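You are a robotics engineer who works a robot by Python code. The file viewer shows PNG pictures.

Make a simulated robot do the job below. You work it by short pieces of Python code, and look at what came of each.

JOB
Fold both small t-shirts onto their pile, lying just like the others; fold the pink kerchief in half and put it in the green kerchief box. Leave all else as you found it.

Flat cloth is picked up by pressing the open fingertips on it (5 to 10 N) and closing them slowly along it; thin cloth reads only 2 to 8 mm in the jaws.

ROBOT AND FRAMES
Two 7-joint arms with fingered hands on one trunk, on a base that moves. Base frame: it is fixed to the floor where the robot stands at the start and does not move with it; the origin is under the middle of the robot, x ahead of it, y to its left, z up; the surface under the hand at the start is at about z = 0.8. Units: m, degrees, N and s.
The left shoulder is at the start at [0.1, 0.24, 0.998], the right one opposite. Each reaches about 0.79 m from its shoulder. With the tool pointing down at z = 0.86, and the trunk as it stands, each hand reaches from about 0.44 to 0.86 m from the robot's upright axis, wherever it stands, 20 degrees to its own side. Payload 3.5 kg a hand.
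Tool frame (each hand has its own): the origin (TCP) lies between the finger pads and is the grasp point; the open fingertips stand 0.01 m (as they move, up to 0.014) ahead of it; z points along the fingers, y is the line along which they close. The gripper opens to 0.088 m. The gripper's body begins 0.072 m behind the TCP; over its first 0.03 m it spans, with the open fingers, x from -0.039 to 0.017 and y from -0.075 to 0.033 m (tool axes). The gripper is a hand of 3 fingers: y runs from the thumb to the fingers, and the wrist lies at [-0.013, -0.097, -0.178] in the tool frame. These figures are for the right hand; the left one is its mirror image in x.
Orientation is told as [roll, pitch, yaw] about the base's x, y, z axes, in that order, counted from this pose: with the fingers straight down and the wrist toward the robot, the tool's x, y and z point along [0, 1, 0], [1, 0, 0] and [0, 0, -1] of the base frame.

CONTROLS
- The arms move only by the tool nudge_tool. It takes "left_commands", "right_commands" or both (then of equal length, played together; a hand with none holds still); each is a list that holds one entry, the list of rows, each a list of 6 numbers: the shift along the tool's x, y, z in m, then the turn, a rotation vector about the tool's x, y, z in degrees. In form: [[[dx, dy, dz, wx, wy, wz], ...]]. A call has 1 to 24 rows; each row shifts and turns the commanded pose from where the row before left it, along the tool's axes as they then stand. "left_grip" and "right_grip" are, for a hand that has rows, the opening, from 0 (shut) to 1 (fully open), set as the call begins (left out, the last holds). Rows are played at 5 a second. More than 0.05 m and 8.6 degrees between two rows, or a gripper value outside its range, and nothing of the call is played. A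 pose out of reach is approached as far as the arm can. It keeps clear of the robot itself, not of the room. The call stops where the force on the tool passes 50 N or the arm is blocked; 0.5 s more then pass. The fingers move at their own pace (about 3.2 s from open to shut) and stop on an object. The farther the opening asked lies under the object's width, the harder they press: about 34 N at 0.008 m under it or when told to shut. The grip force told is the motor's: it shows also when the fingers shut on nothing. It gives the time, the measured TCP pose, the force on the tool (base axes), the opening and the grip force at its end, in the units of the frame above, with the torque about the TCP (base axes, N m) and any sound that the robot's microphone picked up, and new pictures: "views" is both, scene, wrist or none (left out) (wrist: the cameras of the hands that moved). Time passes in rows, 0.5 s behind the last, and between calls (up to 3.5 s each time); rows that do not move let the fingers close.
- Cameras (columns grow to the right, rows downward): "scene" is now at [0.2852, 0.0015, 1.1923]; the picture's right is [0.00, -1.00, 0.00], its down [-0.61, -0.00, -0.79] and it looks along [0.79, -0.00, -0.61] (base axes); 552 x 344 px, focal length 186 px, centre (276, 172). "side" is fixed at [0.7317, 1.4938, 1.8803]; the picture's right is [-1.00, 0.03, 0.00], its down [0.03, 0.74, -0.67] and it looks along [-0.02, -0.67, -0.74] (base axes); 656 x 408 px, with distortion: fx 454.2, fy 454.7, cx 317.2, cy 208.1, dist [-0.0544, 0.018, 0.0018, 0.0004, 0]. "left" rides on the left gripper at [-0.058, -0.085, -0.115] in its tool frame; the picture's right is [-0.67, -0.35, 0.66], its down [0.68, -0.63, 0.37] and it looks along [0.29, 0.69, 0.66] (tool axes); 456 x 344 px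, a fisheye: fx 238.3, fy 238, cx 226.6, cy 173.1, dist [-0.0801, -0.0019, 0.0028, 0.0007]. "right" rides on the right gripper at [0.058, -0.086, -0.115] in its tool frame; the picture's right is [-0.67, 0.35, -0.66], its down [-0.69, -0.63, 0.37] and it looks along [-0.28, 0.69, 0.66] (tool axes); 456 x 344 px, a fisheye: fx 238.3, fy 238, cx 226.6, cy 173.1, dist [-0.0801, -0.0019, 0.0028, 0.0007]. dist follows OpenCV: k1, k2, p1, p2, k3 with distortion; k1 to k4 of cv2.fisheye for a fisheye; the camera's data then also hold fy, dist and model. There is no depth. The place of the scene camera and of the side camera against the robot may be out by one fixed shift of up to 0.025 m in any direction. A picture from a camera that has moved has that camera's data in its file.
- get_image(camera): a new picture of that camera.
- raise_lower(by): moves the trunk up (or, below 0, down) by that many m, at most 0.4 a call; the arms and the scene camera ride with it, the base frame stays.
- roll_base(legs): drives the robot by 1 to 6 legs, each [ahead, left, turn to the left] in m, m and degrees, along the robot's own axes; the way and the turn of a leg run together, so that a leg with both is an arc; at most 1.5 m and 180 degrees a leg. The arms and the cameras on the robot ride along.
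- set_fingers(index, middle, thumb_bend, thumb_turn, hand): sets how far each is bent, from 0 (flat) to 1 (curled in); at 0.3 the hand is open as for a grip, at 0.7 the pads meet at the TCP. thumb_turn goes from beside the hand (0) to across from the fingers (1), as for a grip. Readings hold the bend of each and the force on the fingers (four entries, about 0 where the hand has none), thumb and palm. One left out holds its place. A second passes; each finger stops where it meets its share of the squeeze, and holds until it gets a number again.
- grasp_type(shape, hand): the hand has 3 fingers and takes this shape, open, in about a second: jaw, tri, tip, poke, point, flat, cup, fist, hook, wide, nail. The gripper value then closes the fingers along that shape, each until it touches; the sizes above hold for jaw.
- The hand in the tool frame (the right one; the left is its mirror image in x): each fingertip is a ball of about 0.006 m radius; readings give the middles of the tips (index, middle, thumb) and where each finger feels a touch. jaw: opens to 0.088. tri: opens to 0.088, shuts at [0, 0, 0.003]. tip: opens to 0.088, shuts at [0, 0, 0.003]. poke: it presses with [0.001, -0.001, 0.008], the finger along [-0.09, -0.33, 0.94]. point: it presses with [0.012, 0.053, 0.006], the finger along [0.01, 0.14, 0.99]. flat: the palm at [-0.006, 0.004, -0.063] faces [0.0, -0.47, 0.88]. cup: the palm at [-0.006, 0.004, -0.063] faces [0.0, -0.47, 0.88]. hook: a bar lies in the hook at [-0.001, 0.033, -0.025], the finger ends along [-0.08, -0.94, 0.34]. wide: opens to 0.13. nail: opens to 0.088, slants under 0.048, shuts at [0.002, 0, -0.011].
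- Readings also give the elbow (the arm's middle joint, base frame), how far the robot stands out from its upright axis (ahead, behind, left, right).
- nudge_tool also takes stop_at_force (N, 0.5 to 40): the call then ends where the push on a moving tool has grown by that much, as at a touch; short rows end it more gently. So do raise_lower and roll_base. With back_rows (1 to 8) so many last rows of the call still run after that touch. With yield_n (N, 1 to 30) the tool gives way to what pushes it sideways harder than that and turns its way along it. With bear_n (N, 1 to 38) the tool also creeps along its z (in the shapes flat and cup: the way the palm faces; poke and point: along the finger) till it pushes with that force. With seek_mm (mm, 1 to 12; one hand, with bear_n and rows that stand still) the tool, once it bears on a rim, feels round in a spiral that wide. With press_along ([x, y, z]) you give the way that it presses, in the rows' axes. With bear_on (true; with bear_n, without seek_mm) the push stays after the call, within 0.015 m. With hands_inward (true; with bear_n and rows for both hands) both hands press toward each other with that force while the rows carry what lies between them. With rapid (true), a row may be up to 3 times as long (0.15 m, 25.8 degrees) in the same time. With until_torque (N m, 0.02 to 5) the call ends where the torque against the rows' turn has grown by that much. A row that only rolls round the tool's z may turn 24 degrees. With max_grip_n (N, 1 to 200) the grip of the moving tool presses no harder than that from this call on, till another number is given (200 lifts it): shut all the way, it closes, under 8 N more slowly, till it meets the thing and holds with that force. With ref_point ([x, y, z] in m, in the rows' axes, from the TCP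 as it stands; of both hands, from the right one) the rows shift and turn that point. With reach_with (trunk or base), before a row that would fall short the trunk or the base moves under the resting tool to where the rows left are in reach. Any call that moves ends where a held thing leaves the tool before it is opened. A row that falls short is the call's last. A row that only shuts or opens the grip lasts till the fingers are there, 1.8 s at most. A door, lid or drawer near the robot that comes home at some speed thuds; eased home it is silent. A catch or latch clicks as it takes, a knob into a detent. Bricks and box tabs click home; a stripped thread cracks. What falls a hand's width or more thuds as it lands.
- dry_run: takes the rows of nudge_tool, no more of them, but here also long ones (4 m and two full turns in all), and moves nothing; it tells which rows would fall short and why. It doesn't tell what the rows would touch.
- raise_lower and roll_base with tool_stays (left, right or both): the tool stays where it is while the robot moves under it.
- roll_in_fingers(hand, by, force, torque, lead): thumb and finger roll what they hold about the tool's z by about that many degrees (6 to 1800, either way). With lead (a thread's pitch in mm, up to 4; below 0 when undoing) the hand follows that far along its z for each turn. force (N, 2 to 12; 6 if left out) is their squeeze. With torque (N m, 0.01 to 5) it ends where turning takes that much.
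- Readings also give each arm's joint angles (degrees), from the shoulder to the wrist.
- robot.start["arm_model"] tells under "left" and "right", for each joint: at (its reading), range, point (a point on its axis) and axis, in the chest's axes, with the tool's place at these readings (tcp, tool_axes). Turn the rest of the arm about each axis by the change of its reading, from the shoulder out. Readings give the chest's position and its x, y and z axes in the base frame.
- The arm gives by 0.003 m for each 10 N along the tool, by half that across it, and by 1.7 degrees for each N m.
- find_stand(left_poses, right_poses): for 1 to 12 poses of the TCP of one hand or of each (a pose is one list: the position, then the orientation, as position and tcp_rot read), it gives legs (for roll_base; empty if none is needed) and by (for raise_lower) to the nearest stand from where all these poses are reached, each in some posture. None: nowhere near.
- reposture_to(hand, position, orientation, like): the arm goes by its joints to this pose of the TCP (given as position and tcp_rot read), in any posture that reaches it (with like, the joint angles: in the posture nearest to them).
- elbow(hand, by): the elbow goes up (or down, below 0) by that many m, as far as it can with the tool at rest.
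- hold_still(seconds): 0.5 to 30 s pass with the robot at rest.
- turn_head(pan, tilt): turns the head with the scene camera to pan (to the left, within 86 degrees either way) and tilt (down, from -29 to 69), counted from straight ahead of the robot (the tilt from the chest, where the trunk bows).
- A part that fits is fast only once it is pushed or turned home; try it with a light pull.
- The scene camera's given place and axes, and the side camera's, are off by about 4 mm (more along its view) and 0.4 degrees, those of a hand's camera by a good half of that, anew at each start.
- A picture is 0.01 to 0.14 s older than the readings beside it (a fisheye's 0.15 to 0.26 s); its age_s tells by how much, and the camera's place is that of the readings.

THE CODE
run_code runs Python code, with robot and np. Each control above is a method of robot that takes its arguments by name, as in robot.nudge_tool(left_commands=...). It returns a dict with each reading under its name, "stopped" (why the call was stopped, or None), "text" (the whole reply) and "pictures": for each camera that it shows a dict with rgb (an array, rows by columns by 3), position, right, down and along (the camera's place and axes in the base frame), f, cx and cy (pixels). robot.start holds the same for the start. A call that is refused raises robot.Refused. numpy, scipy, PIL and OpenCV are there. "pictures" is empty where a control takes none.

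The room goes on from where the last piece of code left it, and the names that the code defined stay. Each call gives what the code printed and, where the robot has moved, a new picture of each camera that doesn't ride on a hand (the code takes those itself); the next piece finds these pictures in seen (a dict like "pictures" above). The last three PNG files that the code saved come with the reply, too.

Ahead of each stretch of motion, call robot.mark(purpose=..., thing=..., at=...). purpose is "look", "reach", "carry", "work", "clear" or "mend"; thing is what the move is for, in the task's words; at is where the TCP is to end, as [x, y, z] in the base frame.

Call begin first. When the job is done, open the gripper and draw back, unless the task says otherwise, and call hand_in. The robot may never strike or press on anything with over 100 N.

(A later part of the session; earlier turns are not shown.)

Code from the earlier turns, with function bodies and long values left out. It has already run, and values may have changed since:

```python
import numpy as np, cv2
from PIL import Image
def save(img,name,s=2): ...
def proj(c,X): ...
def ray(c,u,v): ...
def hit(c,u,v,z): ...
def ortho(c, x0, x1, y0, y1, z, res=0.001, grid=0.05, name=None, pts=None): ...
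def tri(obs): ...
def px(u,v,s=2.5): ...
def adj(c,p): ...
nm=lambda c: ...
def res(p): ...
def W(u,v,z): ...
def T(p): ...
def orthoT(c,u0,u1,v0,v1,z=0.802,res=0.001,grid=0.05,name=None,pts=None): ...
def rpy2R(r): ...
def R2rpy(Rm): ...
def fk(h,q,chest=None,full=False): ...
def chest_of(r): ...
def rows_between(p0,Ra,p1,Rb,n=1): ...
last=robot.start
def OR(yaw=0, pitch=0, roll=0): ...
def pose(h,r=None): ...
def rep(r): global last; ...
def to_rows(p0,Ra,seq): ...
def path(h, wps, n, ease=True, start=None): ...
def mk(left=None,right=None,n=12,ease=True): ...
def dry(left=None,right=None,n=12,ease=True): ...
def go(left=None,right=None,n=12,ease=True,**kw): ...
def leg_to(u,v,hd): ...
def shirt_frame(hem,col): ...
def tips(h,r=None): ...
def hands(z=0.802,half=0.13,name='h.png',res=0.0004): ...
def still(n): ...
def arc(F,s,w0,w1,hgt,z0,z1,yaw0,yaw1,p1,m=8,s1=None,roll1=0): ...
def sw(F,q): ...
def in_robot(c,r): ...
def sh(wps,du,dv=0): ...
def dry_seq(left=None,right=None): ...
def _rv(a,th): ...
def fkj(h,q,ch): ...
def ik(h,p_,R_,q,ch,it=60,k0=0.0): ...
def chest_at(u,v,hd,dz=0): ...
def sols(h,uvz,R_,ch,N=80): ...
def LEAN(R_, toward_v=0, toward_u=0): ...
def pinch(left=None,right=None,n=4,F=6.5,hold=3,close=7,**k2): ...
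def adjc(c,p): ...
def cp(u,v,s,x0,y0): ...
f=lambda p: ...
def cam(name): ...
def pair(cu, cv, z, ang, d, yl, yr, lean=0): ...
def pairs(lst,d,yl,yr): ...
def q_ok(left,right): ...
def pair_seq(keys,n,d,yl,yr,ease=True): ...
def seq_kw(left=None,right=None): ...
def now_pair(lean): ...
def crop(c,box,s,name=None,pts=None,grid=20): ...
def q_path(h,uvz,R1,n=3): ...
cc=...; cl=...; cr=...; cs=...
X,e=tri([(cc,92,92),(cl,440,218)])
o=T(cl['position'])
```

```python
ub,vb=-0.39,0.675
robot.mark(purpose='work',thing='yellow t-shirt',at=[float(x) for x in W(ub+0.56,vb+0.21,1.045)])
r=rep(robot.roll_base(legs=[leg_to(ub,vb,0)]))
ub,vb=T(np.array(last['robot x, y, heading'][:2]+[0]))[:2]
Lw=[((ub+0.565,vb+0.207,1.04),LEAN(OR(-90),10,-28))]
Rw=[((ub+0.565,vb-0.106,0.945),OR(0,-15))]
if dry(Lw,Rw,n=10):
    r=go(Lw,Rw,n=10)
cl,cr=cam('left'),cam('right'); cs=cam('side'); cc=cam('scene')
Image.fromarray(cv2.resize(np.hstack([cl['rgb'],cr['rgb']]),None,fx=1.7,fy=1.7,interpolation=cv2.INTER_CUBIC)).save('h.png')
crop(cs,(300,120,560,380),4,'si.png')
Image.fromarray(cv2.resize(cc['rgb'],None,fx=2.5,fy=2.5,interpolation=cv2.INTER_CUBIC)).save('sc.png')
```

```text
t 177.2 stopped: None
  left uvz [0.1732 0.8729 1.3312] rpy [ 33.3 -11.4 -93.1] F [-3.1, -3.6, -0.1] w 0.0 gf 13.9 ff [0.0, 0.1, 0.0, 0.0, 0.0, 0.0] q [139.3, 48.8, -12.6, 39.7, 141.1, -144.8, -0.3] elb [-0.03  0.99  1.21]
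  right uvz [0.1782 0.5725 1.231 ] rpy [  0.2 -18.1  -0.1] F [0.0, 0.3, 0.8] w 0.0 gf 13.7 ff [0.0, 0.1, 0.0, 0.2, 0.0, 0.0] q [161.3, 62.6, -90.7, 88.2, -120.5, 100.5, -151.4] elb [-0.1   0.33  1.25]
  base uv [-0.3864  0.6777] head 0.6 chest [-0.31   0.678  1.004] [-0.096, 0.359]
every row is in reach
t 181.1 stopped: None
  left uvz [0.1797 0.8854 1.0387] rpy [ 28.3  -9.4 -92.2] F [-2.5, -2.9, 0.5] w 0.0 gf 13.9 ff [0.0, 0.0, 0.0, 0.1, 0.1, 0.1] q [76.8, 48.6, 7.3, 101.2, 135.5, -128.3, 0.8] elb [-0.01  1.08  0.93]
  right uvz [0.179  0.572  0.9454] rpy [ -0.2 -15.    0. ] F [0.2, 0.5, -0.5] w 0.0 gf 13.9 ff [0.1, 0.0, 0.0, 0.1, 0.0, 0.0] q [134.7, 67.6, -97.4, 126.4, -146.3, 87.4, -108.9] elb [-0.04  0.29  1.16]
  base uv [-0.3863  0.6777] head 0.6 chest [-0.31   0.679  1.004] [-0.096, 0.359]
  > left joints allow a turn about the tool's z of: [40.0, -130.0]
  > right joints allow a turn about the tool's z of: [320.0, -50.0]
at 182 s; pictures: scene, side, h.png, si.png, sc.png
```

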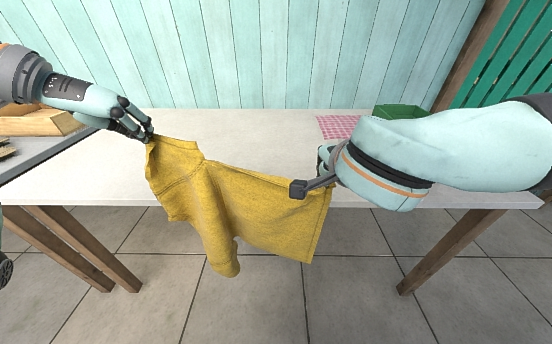

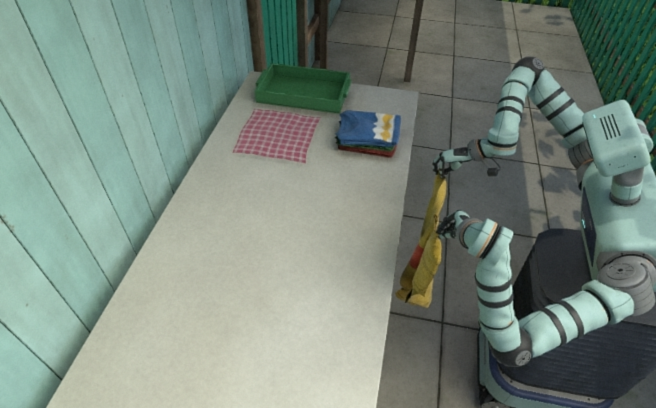

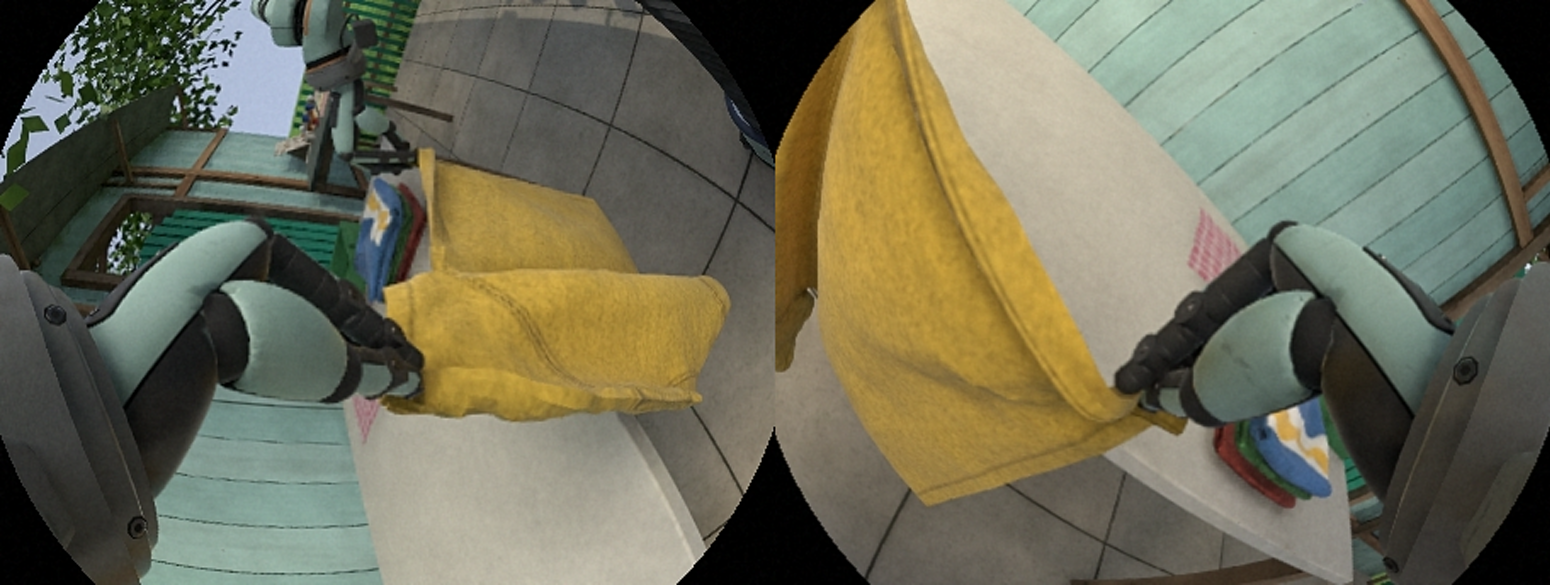

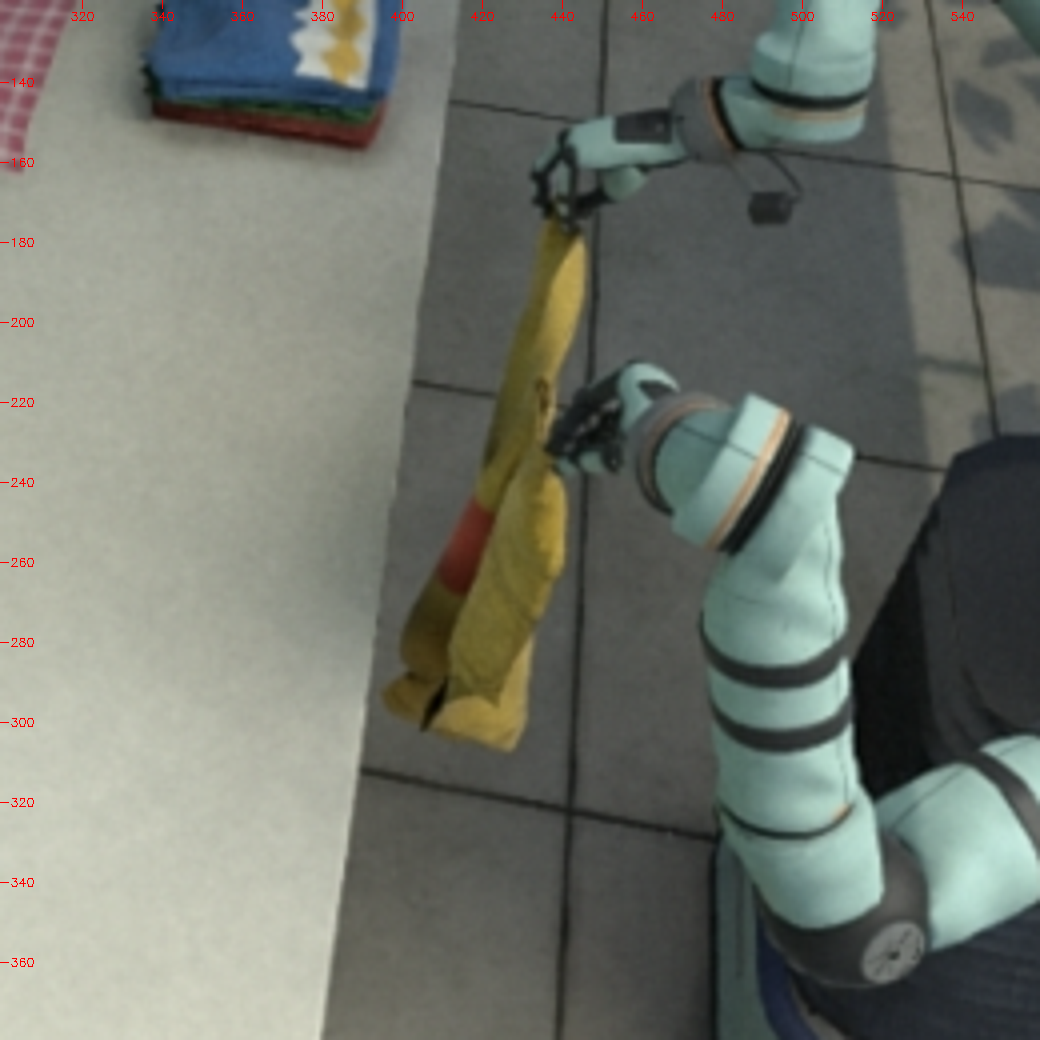

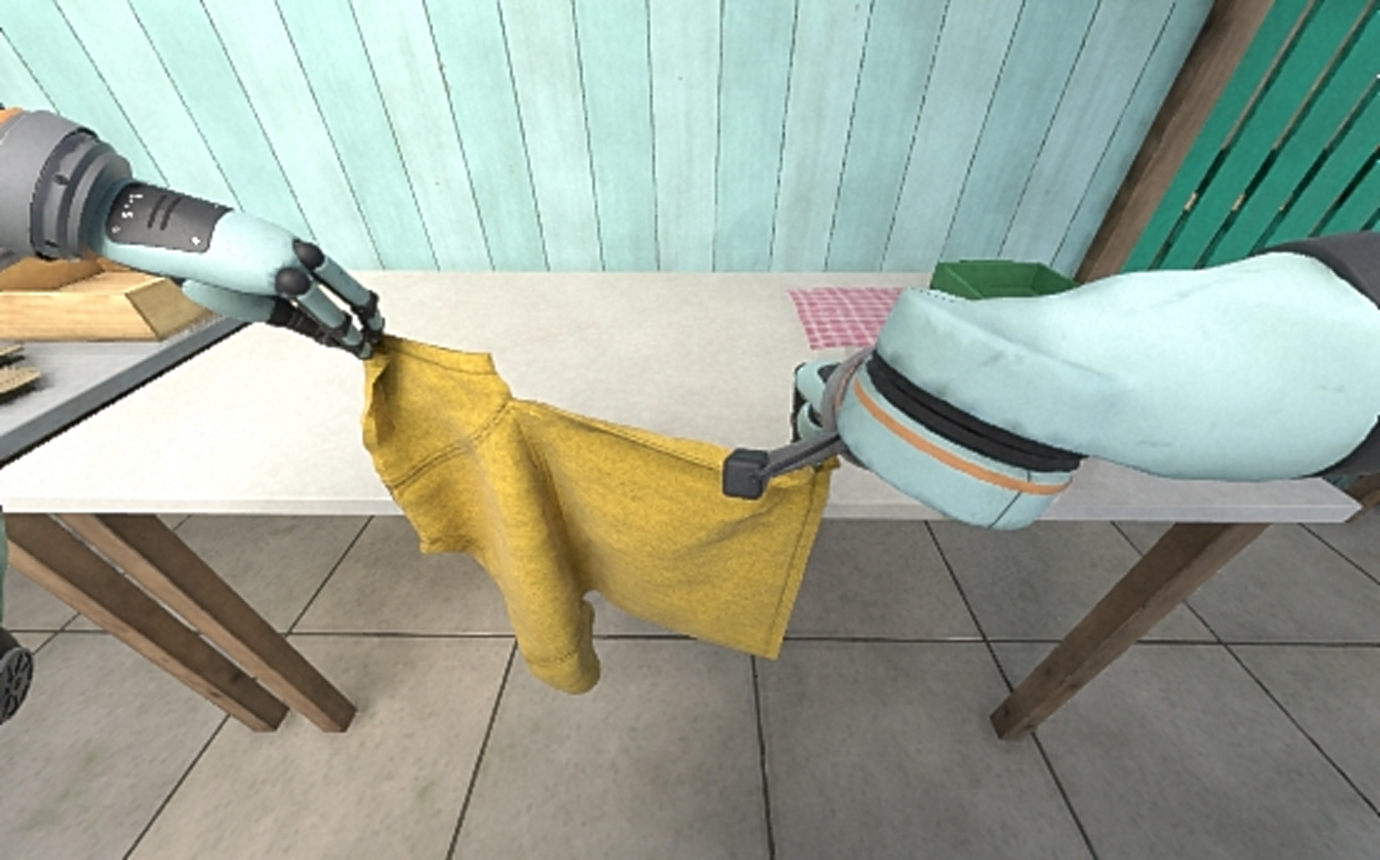

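```python
robot.mark(purpose='work',thing='yellow t-shirt',at=[float(x) for x in W(0.47,0.92,1.04)])
l1=[0.055,0.115,0]
# second leg to (-0.09,0.715)
x,y,h0=last['robot x, y, heading']; a=np.radians(h0); Rb=np.array([[np.cos(a),-np.sin(a)],[np.sin(a),np.cos(a)]])
p1=np.array([x,y])+Rb@l1[:2]; d=Rb.T@(W(-0.09,0.715,0)[:2]-p1)
print(d)
r=rep(robot.roll_base(legs=[l1,[float(d[0]),float(d[1]),-0.5]]))
cl,cr=cam('left'),cam('right'); cs=cam('side'); cc=cam('scene')
Image.fromarray(cv2.resize(np.hstack([cl['rgb'],cr['rgb']]),None,fx=1.7,fy=1.7,interpolation=cv2.INTER_CUBIC)).save('h.png')
crop(cs,(240,120,500,380),4,'si.png')
Image.fromarray(cv2.resize(cc['rgb'],None,fx=2.5,fy=2.5,interpolation=cv2.INTER_CUBIC)).save('sc.png')
```

```text
[ 0.24164254 -0.08082361]
t 184.9 stopped: None
  left uvz [0.4763 0.9148 1.038 ] rpy [ 28.2  -9.5 -92.7] F [-1.5, -2.7, 2.5] w 0.0 gf 13.7 ff [0.1, 0.0, 0.1, 0.0, 0.1, 0.0] q [76.8, 48.6, 7.2, 101.2, 135.5, -128.3, 0.9] elb [0.29 1.11 0.93]
  right uvz [0.4733 0.6017 0.9441] rpy [ -0.3 -14.8  -0.6] F [-1.1, 1.8, 0.1] w 0.0 gf 14.0 ff [0.0, 0.0, 0.1, 0.1, 0.0, 0.1] q [134.6, 67.6, -97.4, 126.3, -146.3, 87.3, -109.0] elb [0.25 0.32 1.16]
  base uv [-0.0913  0.7134] head -0.2 chest [-0.015  0.714  1.004] [-0.096, 0.359]
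at 186 s; pictures: scene, side, h.png, si.png, sc.png
```

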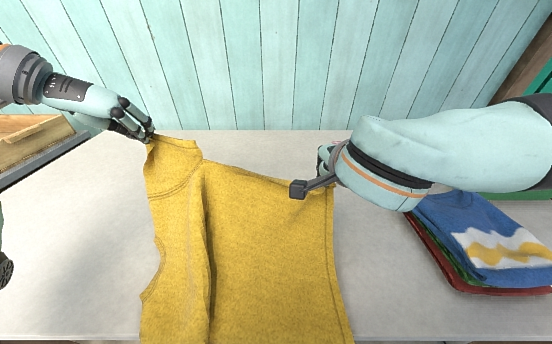

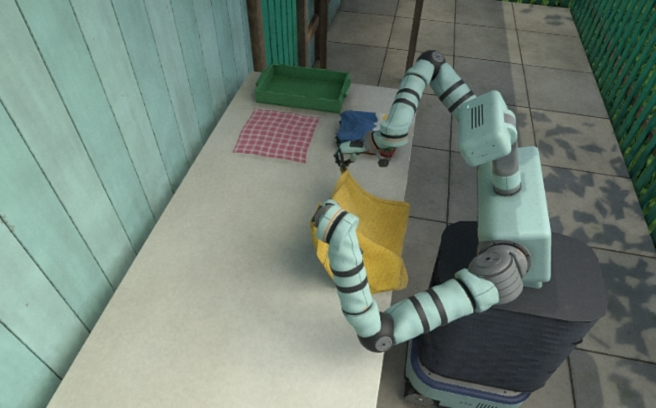

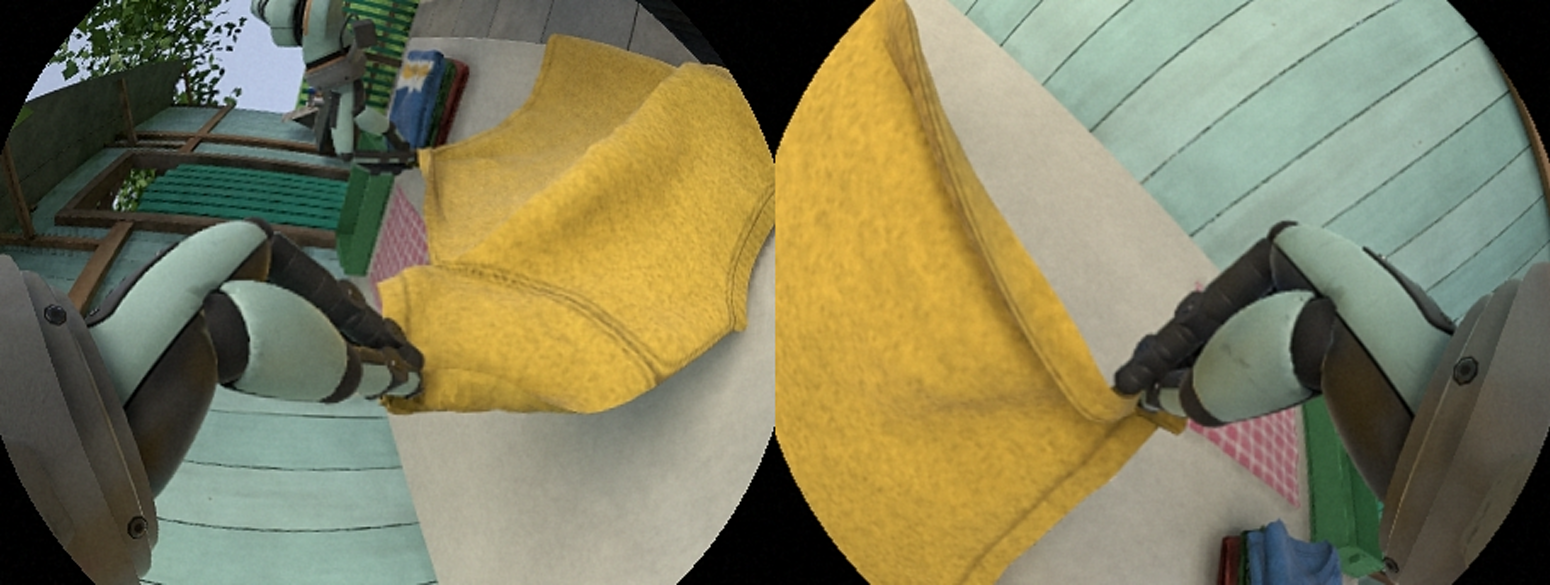

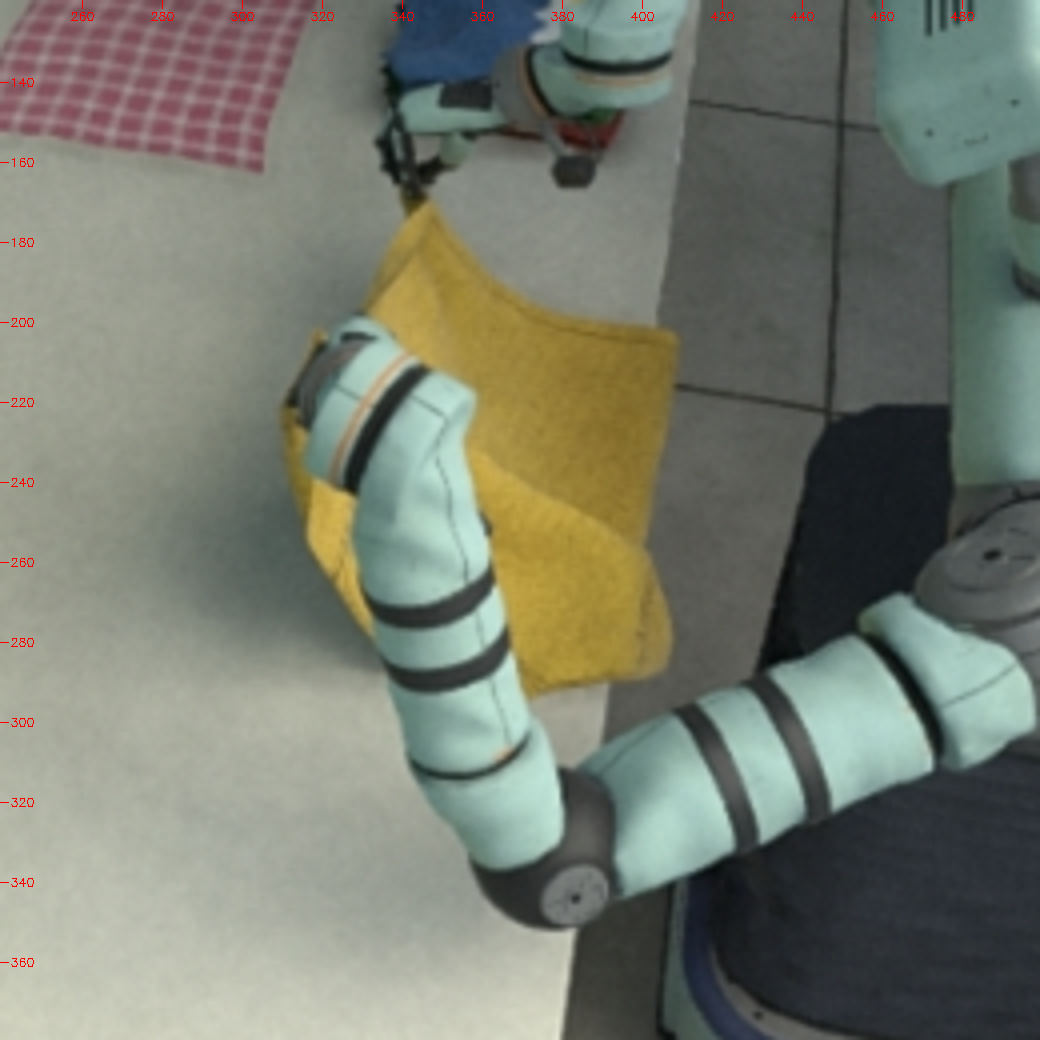

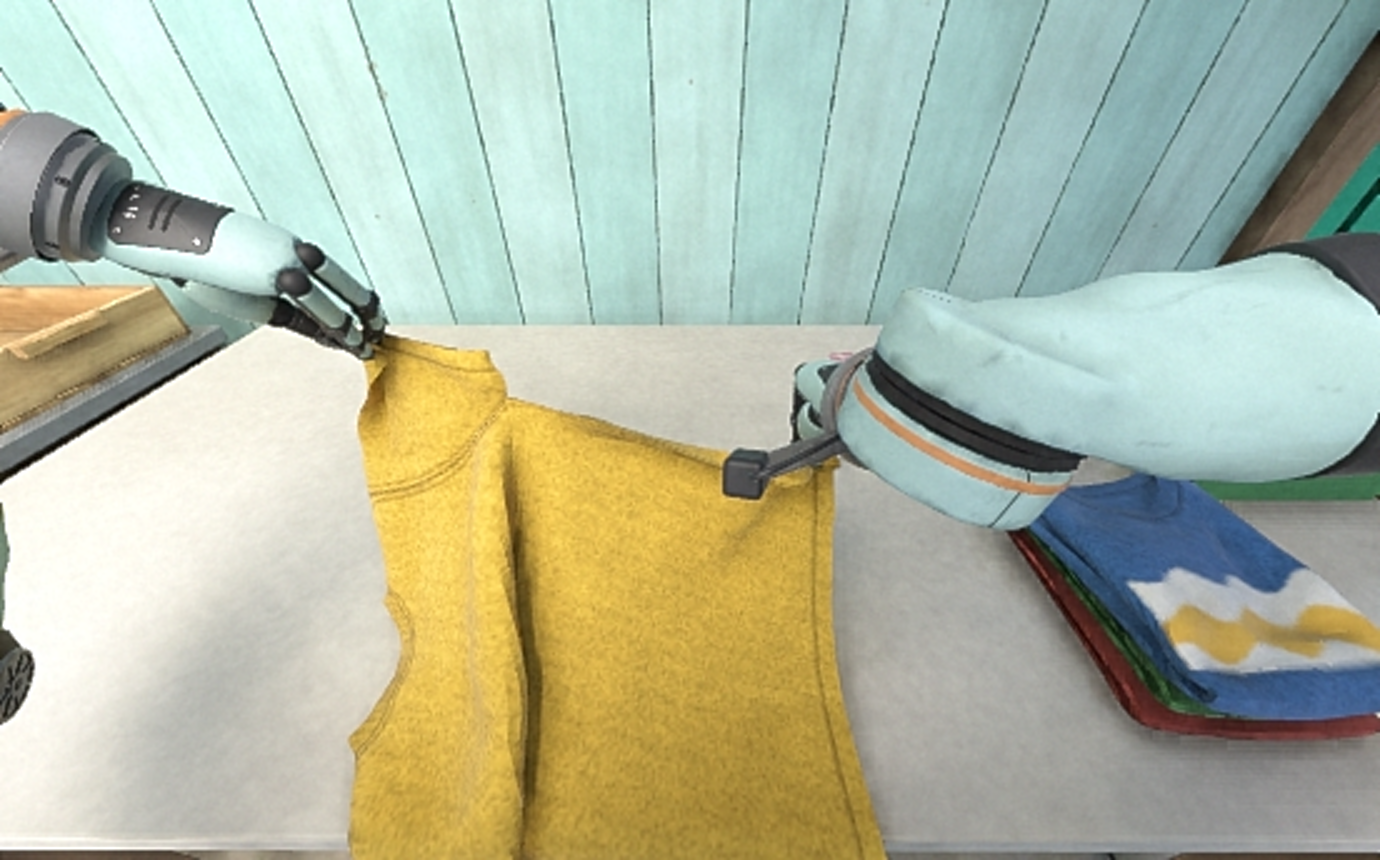

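```python
for uL,zL,ln in [(0.775,0.95,-35),(0.76,0.97,-40),(0.74,0.99,-40)]:
    Lw=[((0.63,0.895,1.02),LEAN(OR(-90),10,-33)),((uL,0.868,zL),LEAN(OR(-90),10,ln))]
    Rw=[((0.595,0.578,0.92),OR(0,-15)),((0.695,0.552,0.855),OR(0,-12))]
    print(uL,zL); dry(Lw,Rw,n=12)
```

```text
0.775 0.95
left hand would fall short: row 9, 10, 11, 12 (row 9: the arm is stretched; short by 0.019 m and 0.0 degrees; no clear posture reaches the last pose from here; it does with the base 0.2 m ahead and 0.0 to the left; with reach_with the robot looks for a place from which the rows are in reach)
0.76 0.97
left hand would fall short: row 10, 11, 12 (row 10: the arm is stretched; short by 0.016 m and 1.0 degrees; no clear posture reaches the last pose from here; it does with the base 0.1 m ahead and 0.0 to the left; with reach_with the robot looks for a place from which the rows are in reach)
0.74 0.99
left hand would fall short: row 11, 12 (row 11: the arm is stretched; short by 0.011 m and 1.0 degrees; no clear posture reaches the last pose from here; it does with the base 0.1 m ahead and 0.0 to the left; it does with the tool turned by [9.0, -23.0, 17.0] degrees about the base axes; with reach_with the robot looks for a place from which the rows are in reach)
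at 186 s; pictures: scene, side
```

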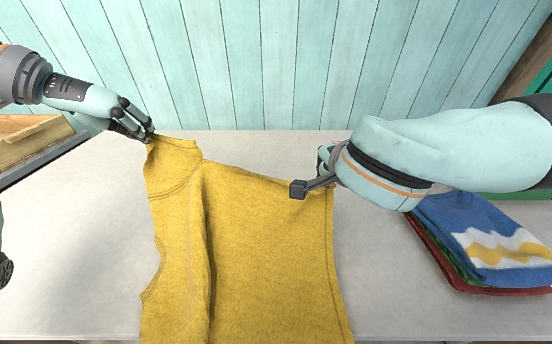

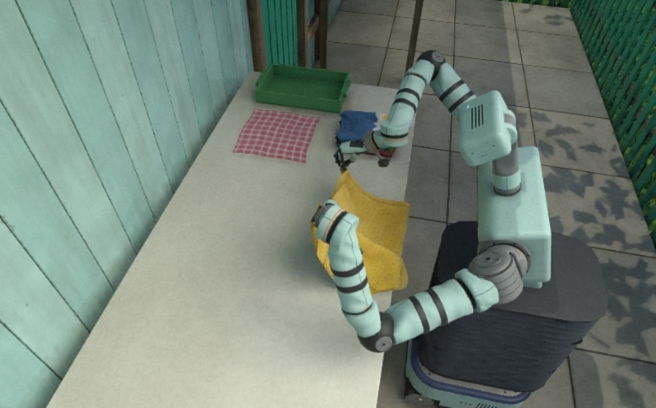

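```python
for uL,zL,yw,ln in [(0.775,0.95,-50,-38),(0.775,0.95,-35,-35),(0.76,0.97,-55,-42),(0.77,0.96,-45,-45)]:
    Lw=[((0.63,0.895,1.02),LEAN(OR((yw-90)/2),10,-33)),((uL,0.868,zL),LEAN(OR(yw),10,ln))]
    Rw=[((0.595,0.578,0.92),OR(0,-15)),((0.695,0.552,0.855),OR(0,-12))]
    print(uL,zL,yw,ln); dry(Lw,Rw,n=12)
```

```text
0.775 0.95 -50 -38
every row is in reach
0.775 0.95 -35 -35
every row is in reach
0.76 0.97 -55 -42
every row is in reach
0.77 0.96 -45 -45
every row is in reach
at 186 s; pictures: scene, side
```

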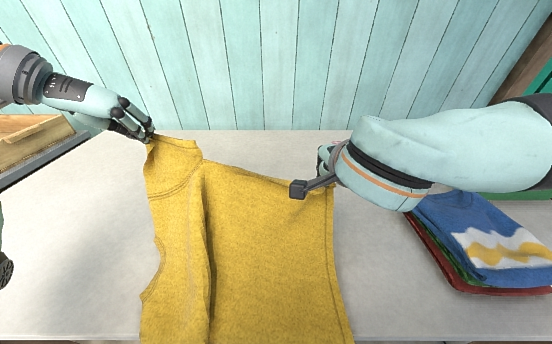

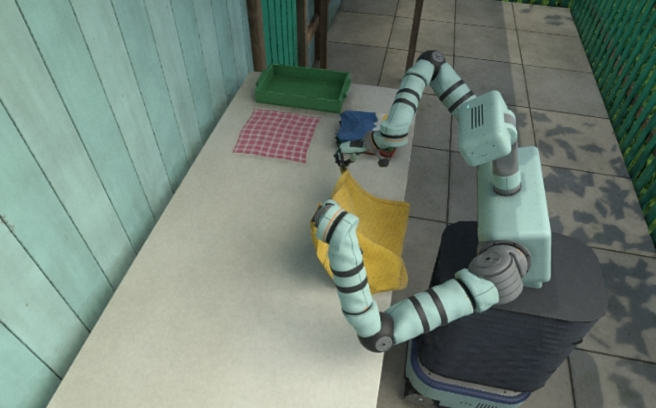

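```python
Lw=[((0.63,0.893,1.015),LEAN(OR(-70),10,-33)),((0.775,0.865,0.945),LEAN(OR(-50),10,-38))]
Rw=[((0.59,0.578,0.92),OR(0,-15)),((0.692,0.552,0.855),OR(0,-12))]
robot.mark(purpose='work',thing='yellow t-shirt',at=[float(x) for x in W(0.775,0.865,0.945)])
r=go(Lw,Rw,n=12)
cl,cr=cam('left'),cam('right'); cs=cam('side'); cc=cam('scene')
Image.fromarray(cv2.resize(np.hstack([cl['rgb'],cr['rgb']]),None,fx=1.7,fy=1.7,interpolation=cv2.INTER_CUBIC)).save('h.png')
crop(cs,(200,120,460,380),4,'si.png')
_=orthoT(cc,0.24,0.85,0.42,1.1,0.803,0.0007,name='sc.png')
```

```text
t 189.2 stopped: None
  left uvz [0.7761 0.8633 0.945 ] rpy [ 25.3 -30.7 -57.4] F [-2.9, -1.7, 2.2] w 0.0 gf 13.8 ff [0.0, 0.1, 0.1, 0.1, 0.0, 0.0] q [97.9, 22.5, 16.6, 28.5, 65.7, -61.2, -54.5] elb [0.34 0.96 0.98]
  right uvz [0.6922 0.5521 0.8567] rpy [  0.3 -12.    0.1] F [1.3, 2.3, 0.3] w 0.0 gf 14.1 ff [0.0, 0.1, 0.0, 0.0, 0.1, 0.0] q [113.5, 50.0, -94.9, 69.2, -129.8, 53.3, -132.4] elb [0.32 0.38 1.06]
  base uv [-0.0914  0.7135] head -0.2 chest [-0.015  0.713  1.004] [-0.096, 0.359]
  > left joints allow a turn about the tool's z of: [0.0, -110.0]
  > right joints allow a turn about the tool's z of: [70.0, -20.0]
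at 189 s; pictures: scene, side, h.png, si.png, sc.png
```

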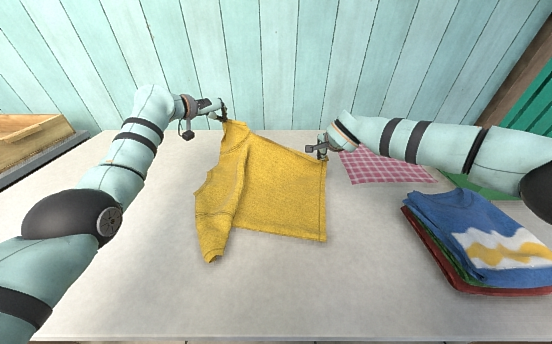

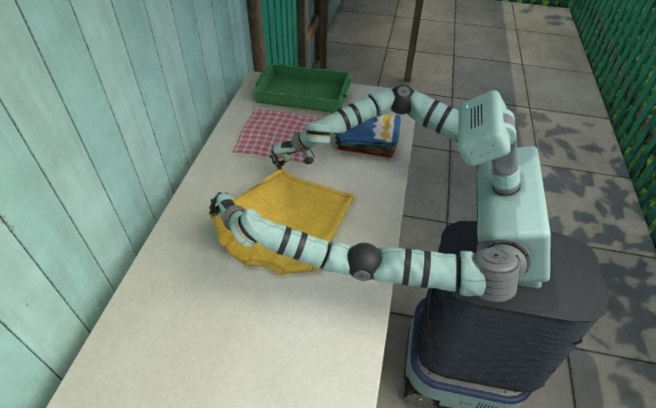

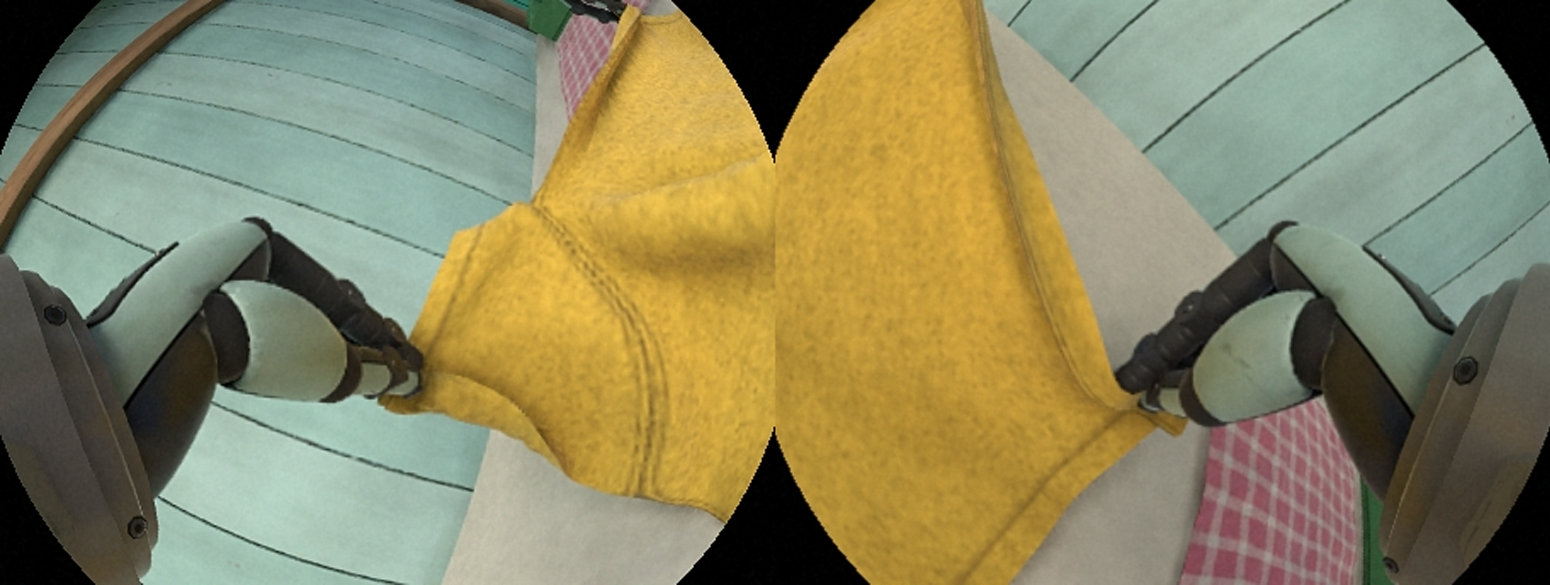

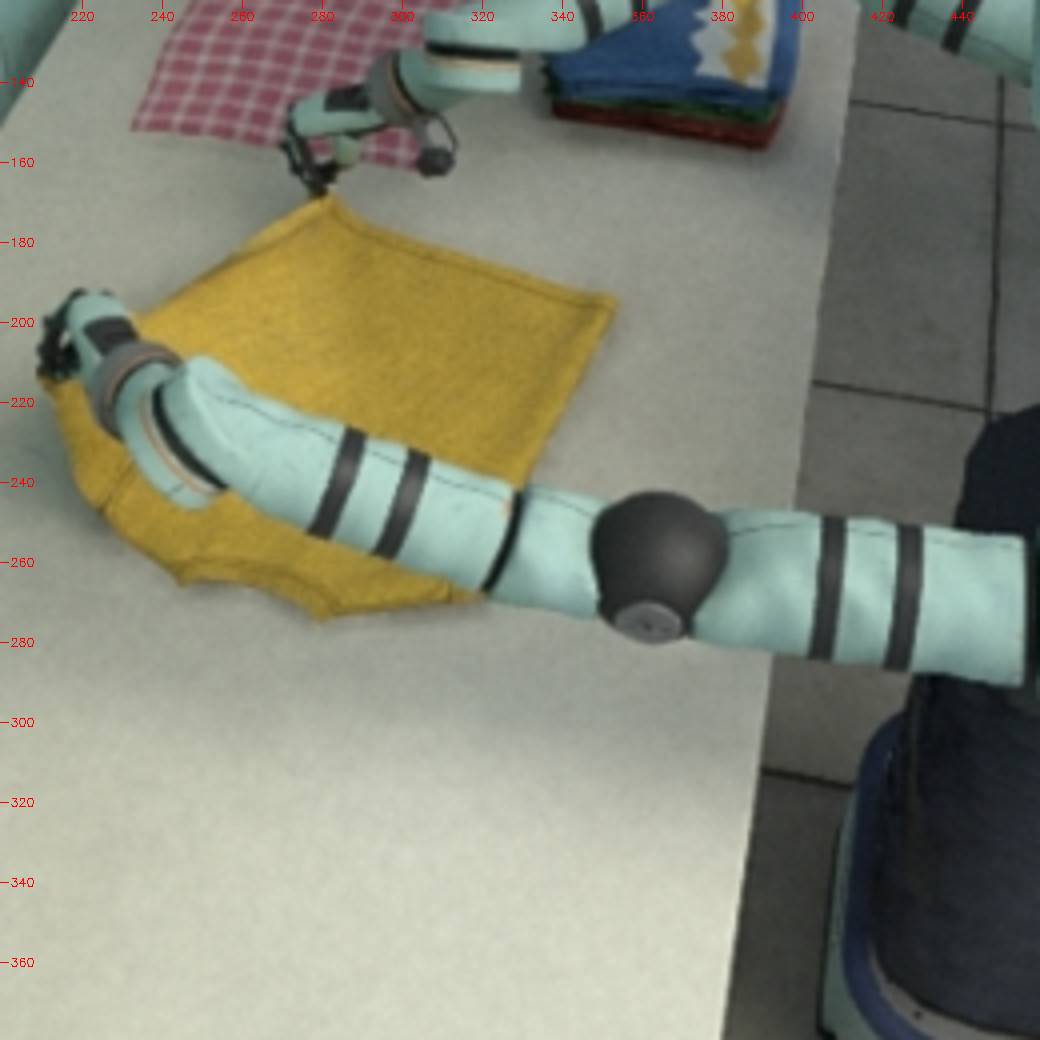

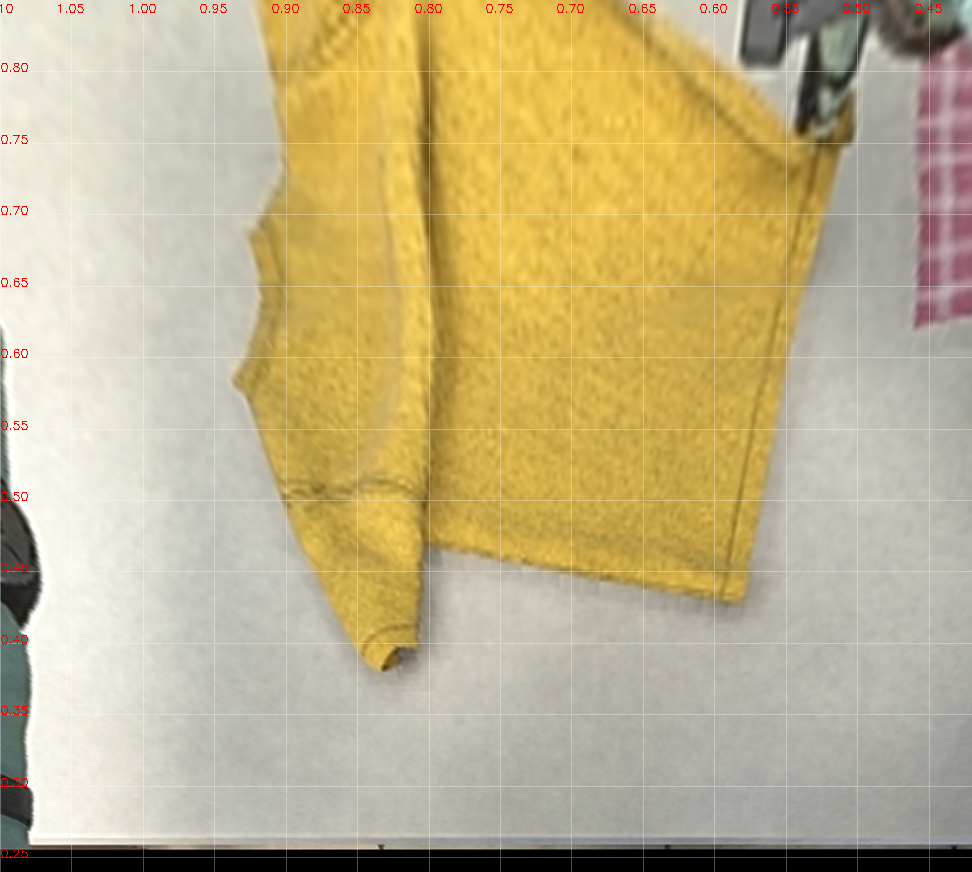

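```python
crop(cc,(180,105,345,275),7,'sc.png',grid=10)
crop(cs,(205,160,365,290),7,'si.png',grid=10)
crop(cl,(220,0,456,330),4,'h.png',grid=20)
```

```text
at 189 s; pictures: sc.png, si.png, h.png
```

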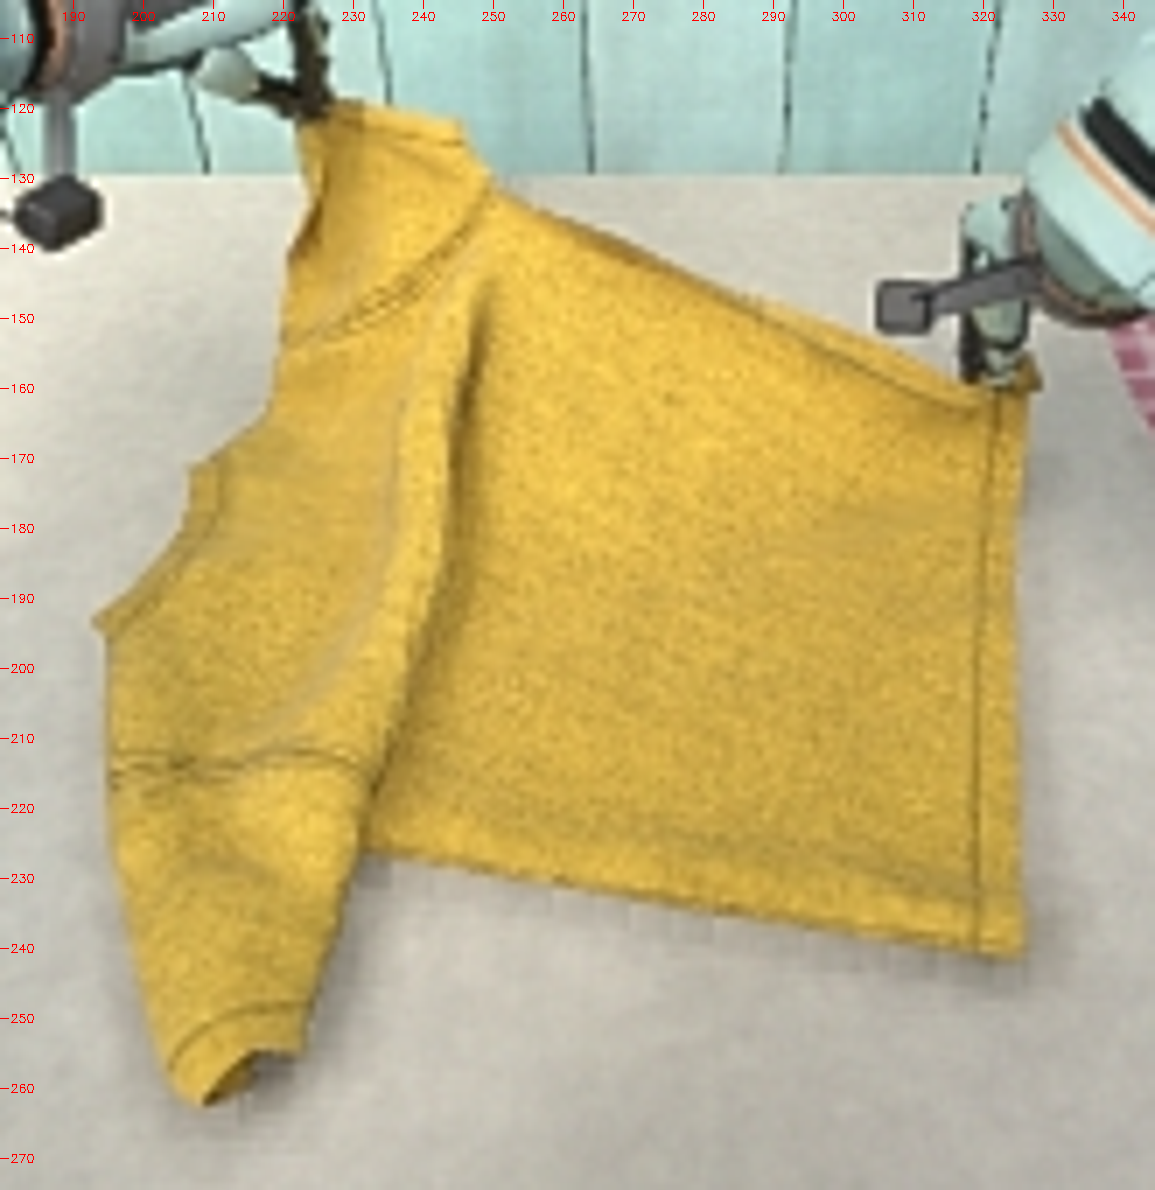

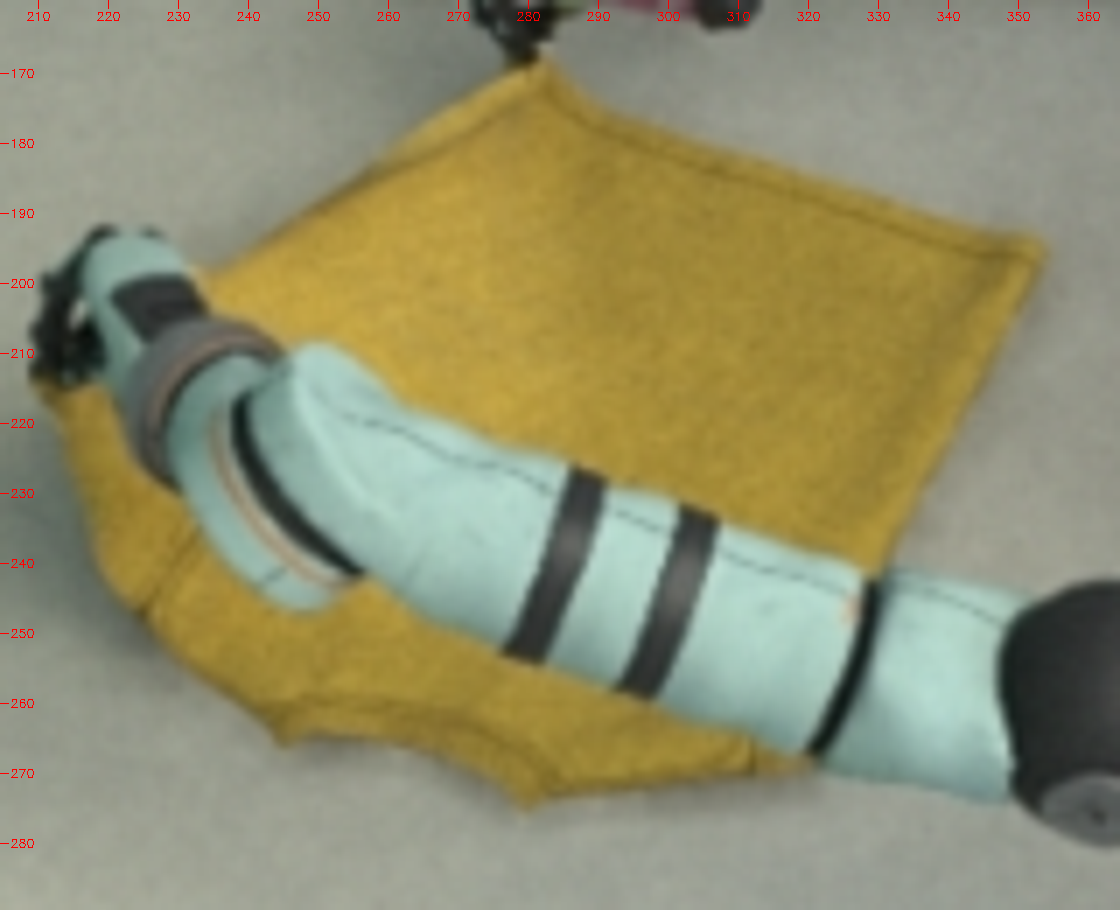

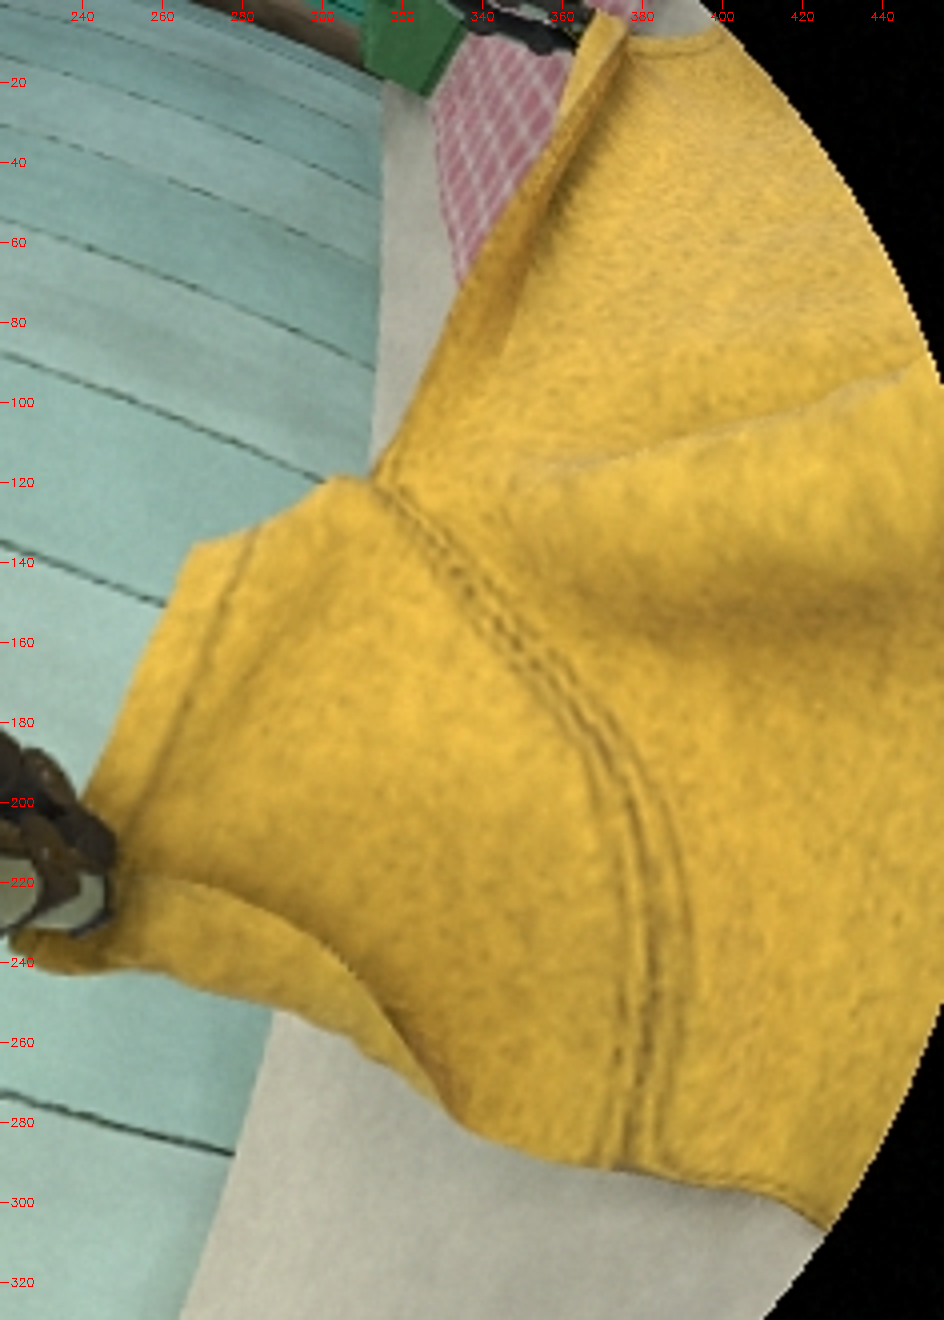

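```python
L={'neck near':[(cc,192.5,193.5),(cs,280,275)],'neck far':[(cc,206.5,171),(cs,245,266)],
'shoulder A':[(cc,219.5,153.5),(cs,225,247),(cl,376,291)],'underarm A':[(cc,250,131),(cl,313,119)],
'cuff bottom A':[(cc,245,121.5),(cl,267,136)],'hem B':[(cc,326,241.5),(cs,354,195)],'shoulder B':[(cc,195,214),(cs,312,270)]}
for k,o in L.items():
    X,e=tri(o); print(k,T(X).round(3),[x.tolist() for x in e])
for p in [(208.5,262.5),(222,255),(231,226)]: print(p,T(hit(cc,*p,0.805)).round(3))
```

```text
neck near [0.582 0.938 0.802] [[-0.1, 0.2], [-0.2, -0.2]]
neck far [0.69  0.929 0.8  ] [[-0.2, 0.2], [-0.2, -0.3]]
shoulder A [0.759 0.895 0.825] [[0.3, 0.3], [0.4, 0.0], [-2.7, 1.4]]
underarm A [0.755 0.779 0.914] [[0.1, 0.5], [-1.9, -0.2]]
cuff bottom A [0.777 0.795 0.94 ] [[-0.0, -0.2], [0.6, 0.0]]
hem B [0.429 0.579 0.802] [[0.0, -0.1], [0.0, 0.0]]
shoulder B [0.498 0.902 0.807] [[-0.9, 1.4], [-0.9, -1.0]]
(208.5, 262.5) [0.38  0.832 0.805]
(222, 255) [0.395 0.808 0.805]
(231, 226) [0.468 0.803 0.805]
at 189 s; pictures: none, as the robot has not moved
```

```python
for uR,p in [(0.77,-20),(0.76,-25),(0.75,-15),(0.765,-30)]:
    Lw=[((0.775,0.80,0.935),LEAN(OR(-50),10,-38))]
    Rw=[((uR,0.505,0.85),OR(0,p))]
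    print(uR,p); dry(Lw,Rw,n=6)
```

```text
0.77 -20
every row is in reach
0.76 -25
every row is in reach
0.75 -15
every row is in reach
0.765 -30
every row is in reach
at 189 s; pictures: scene, side
```

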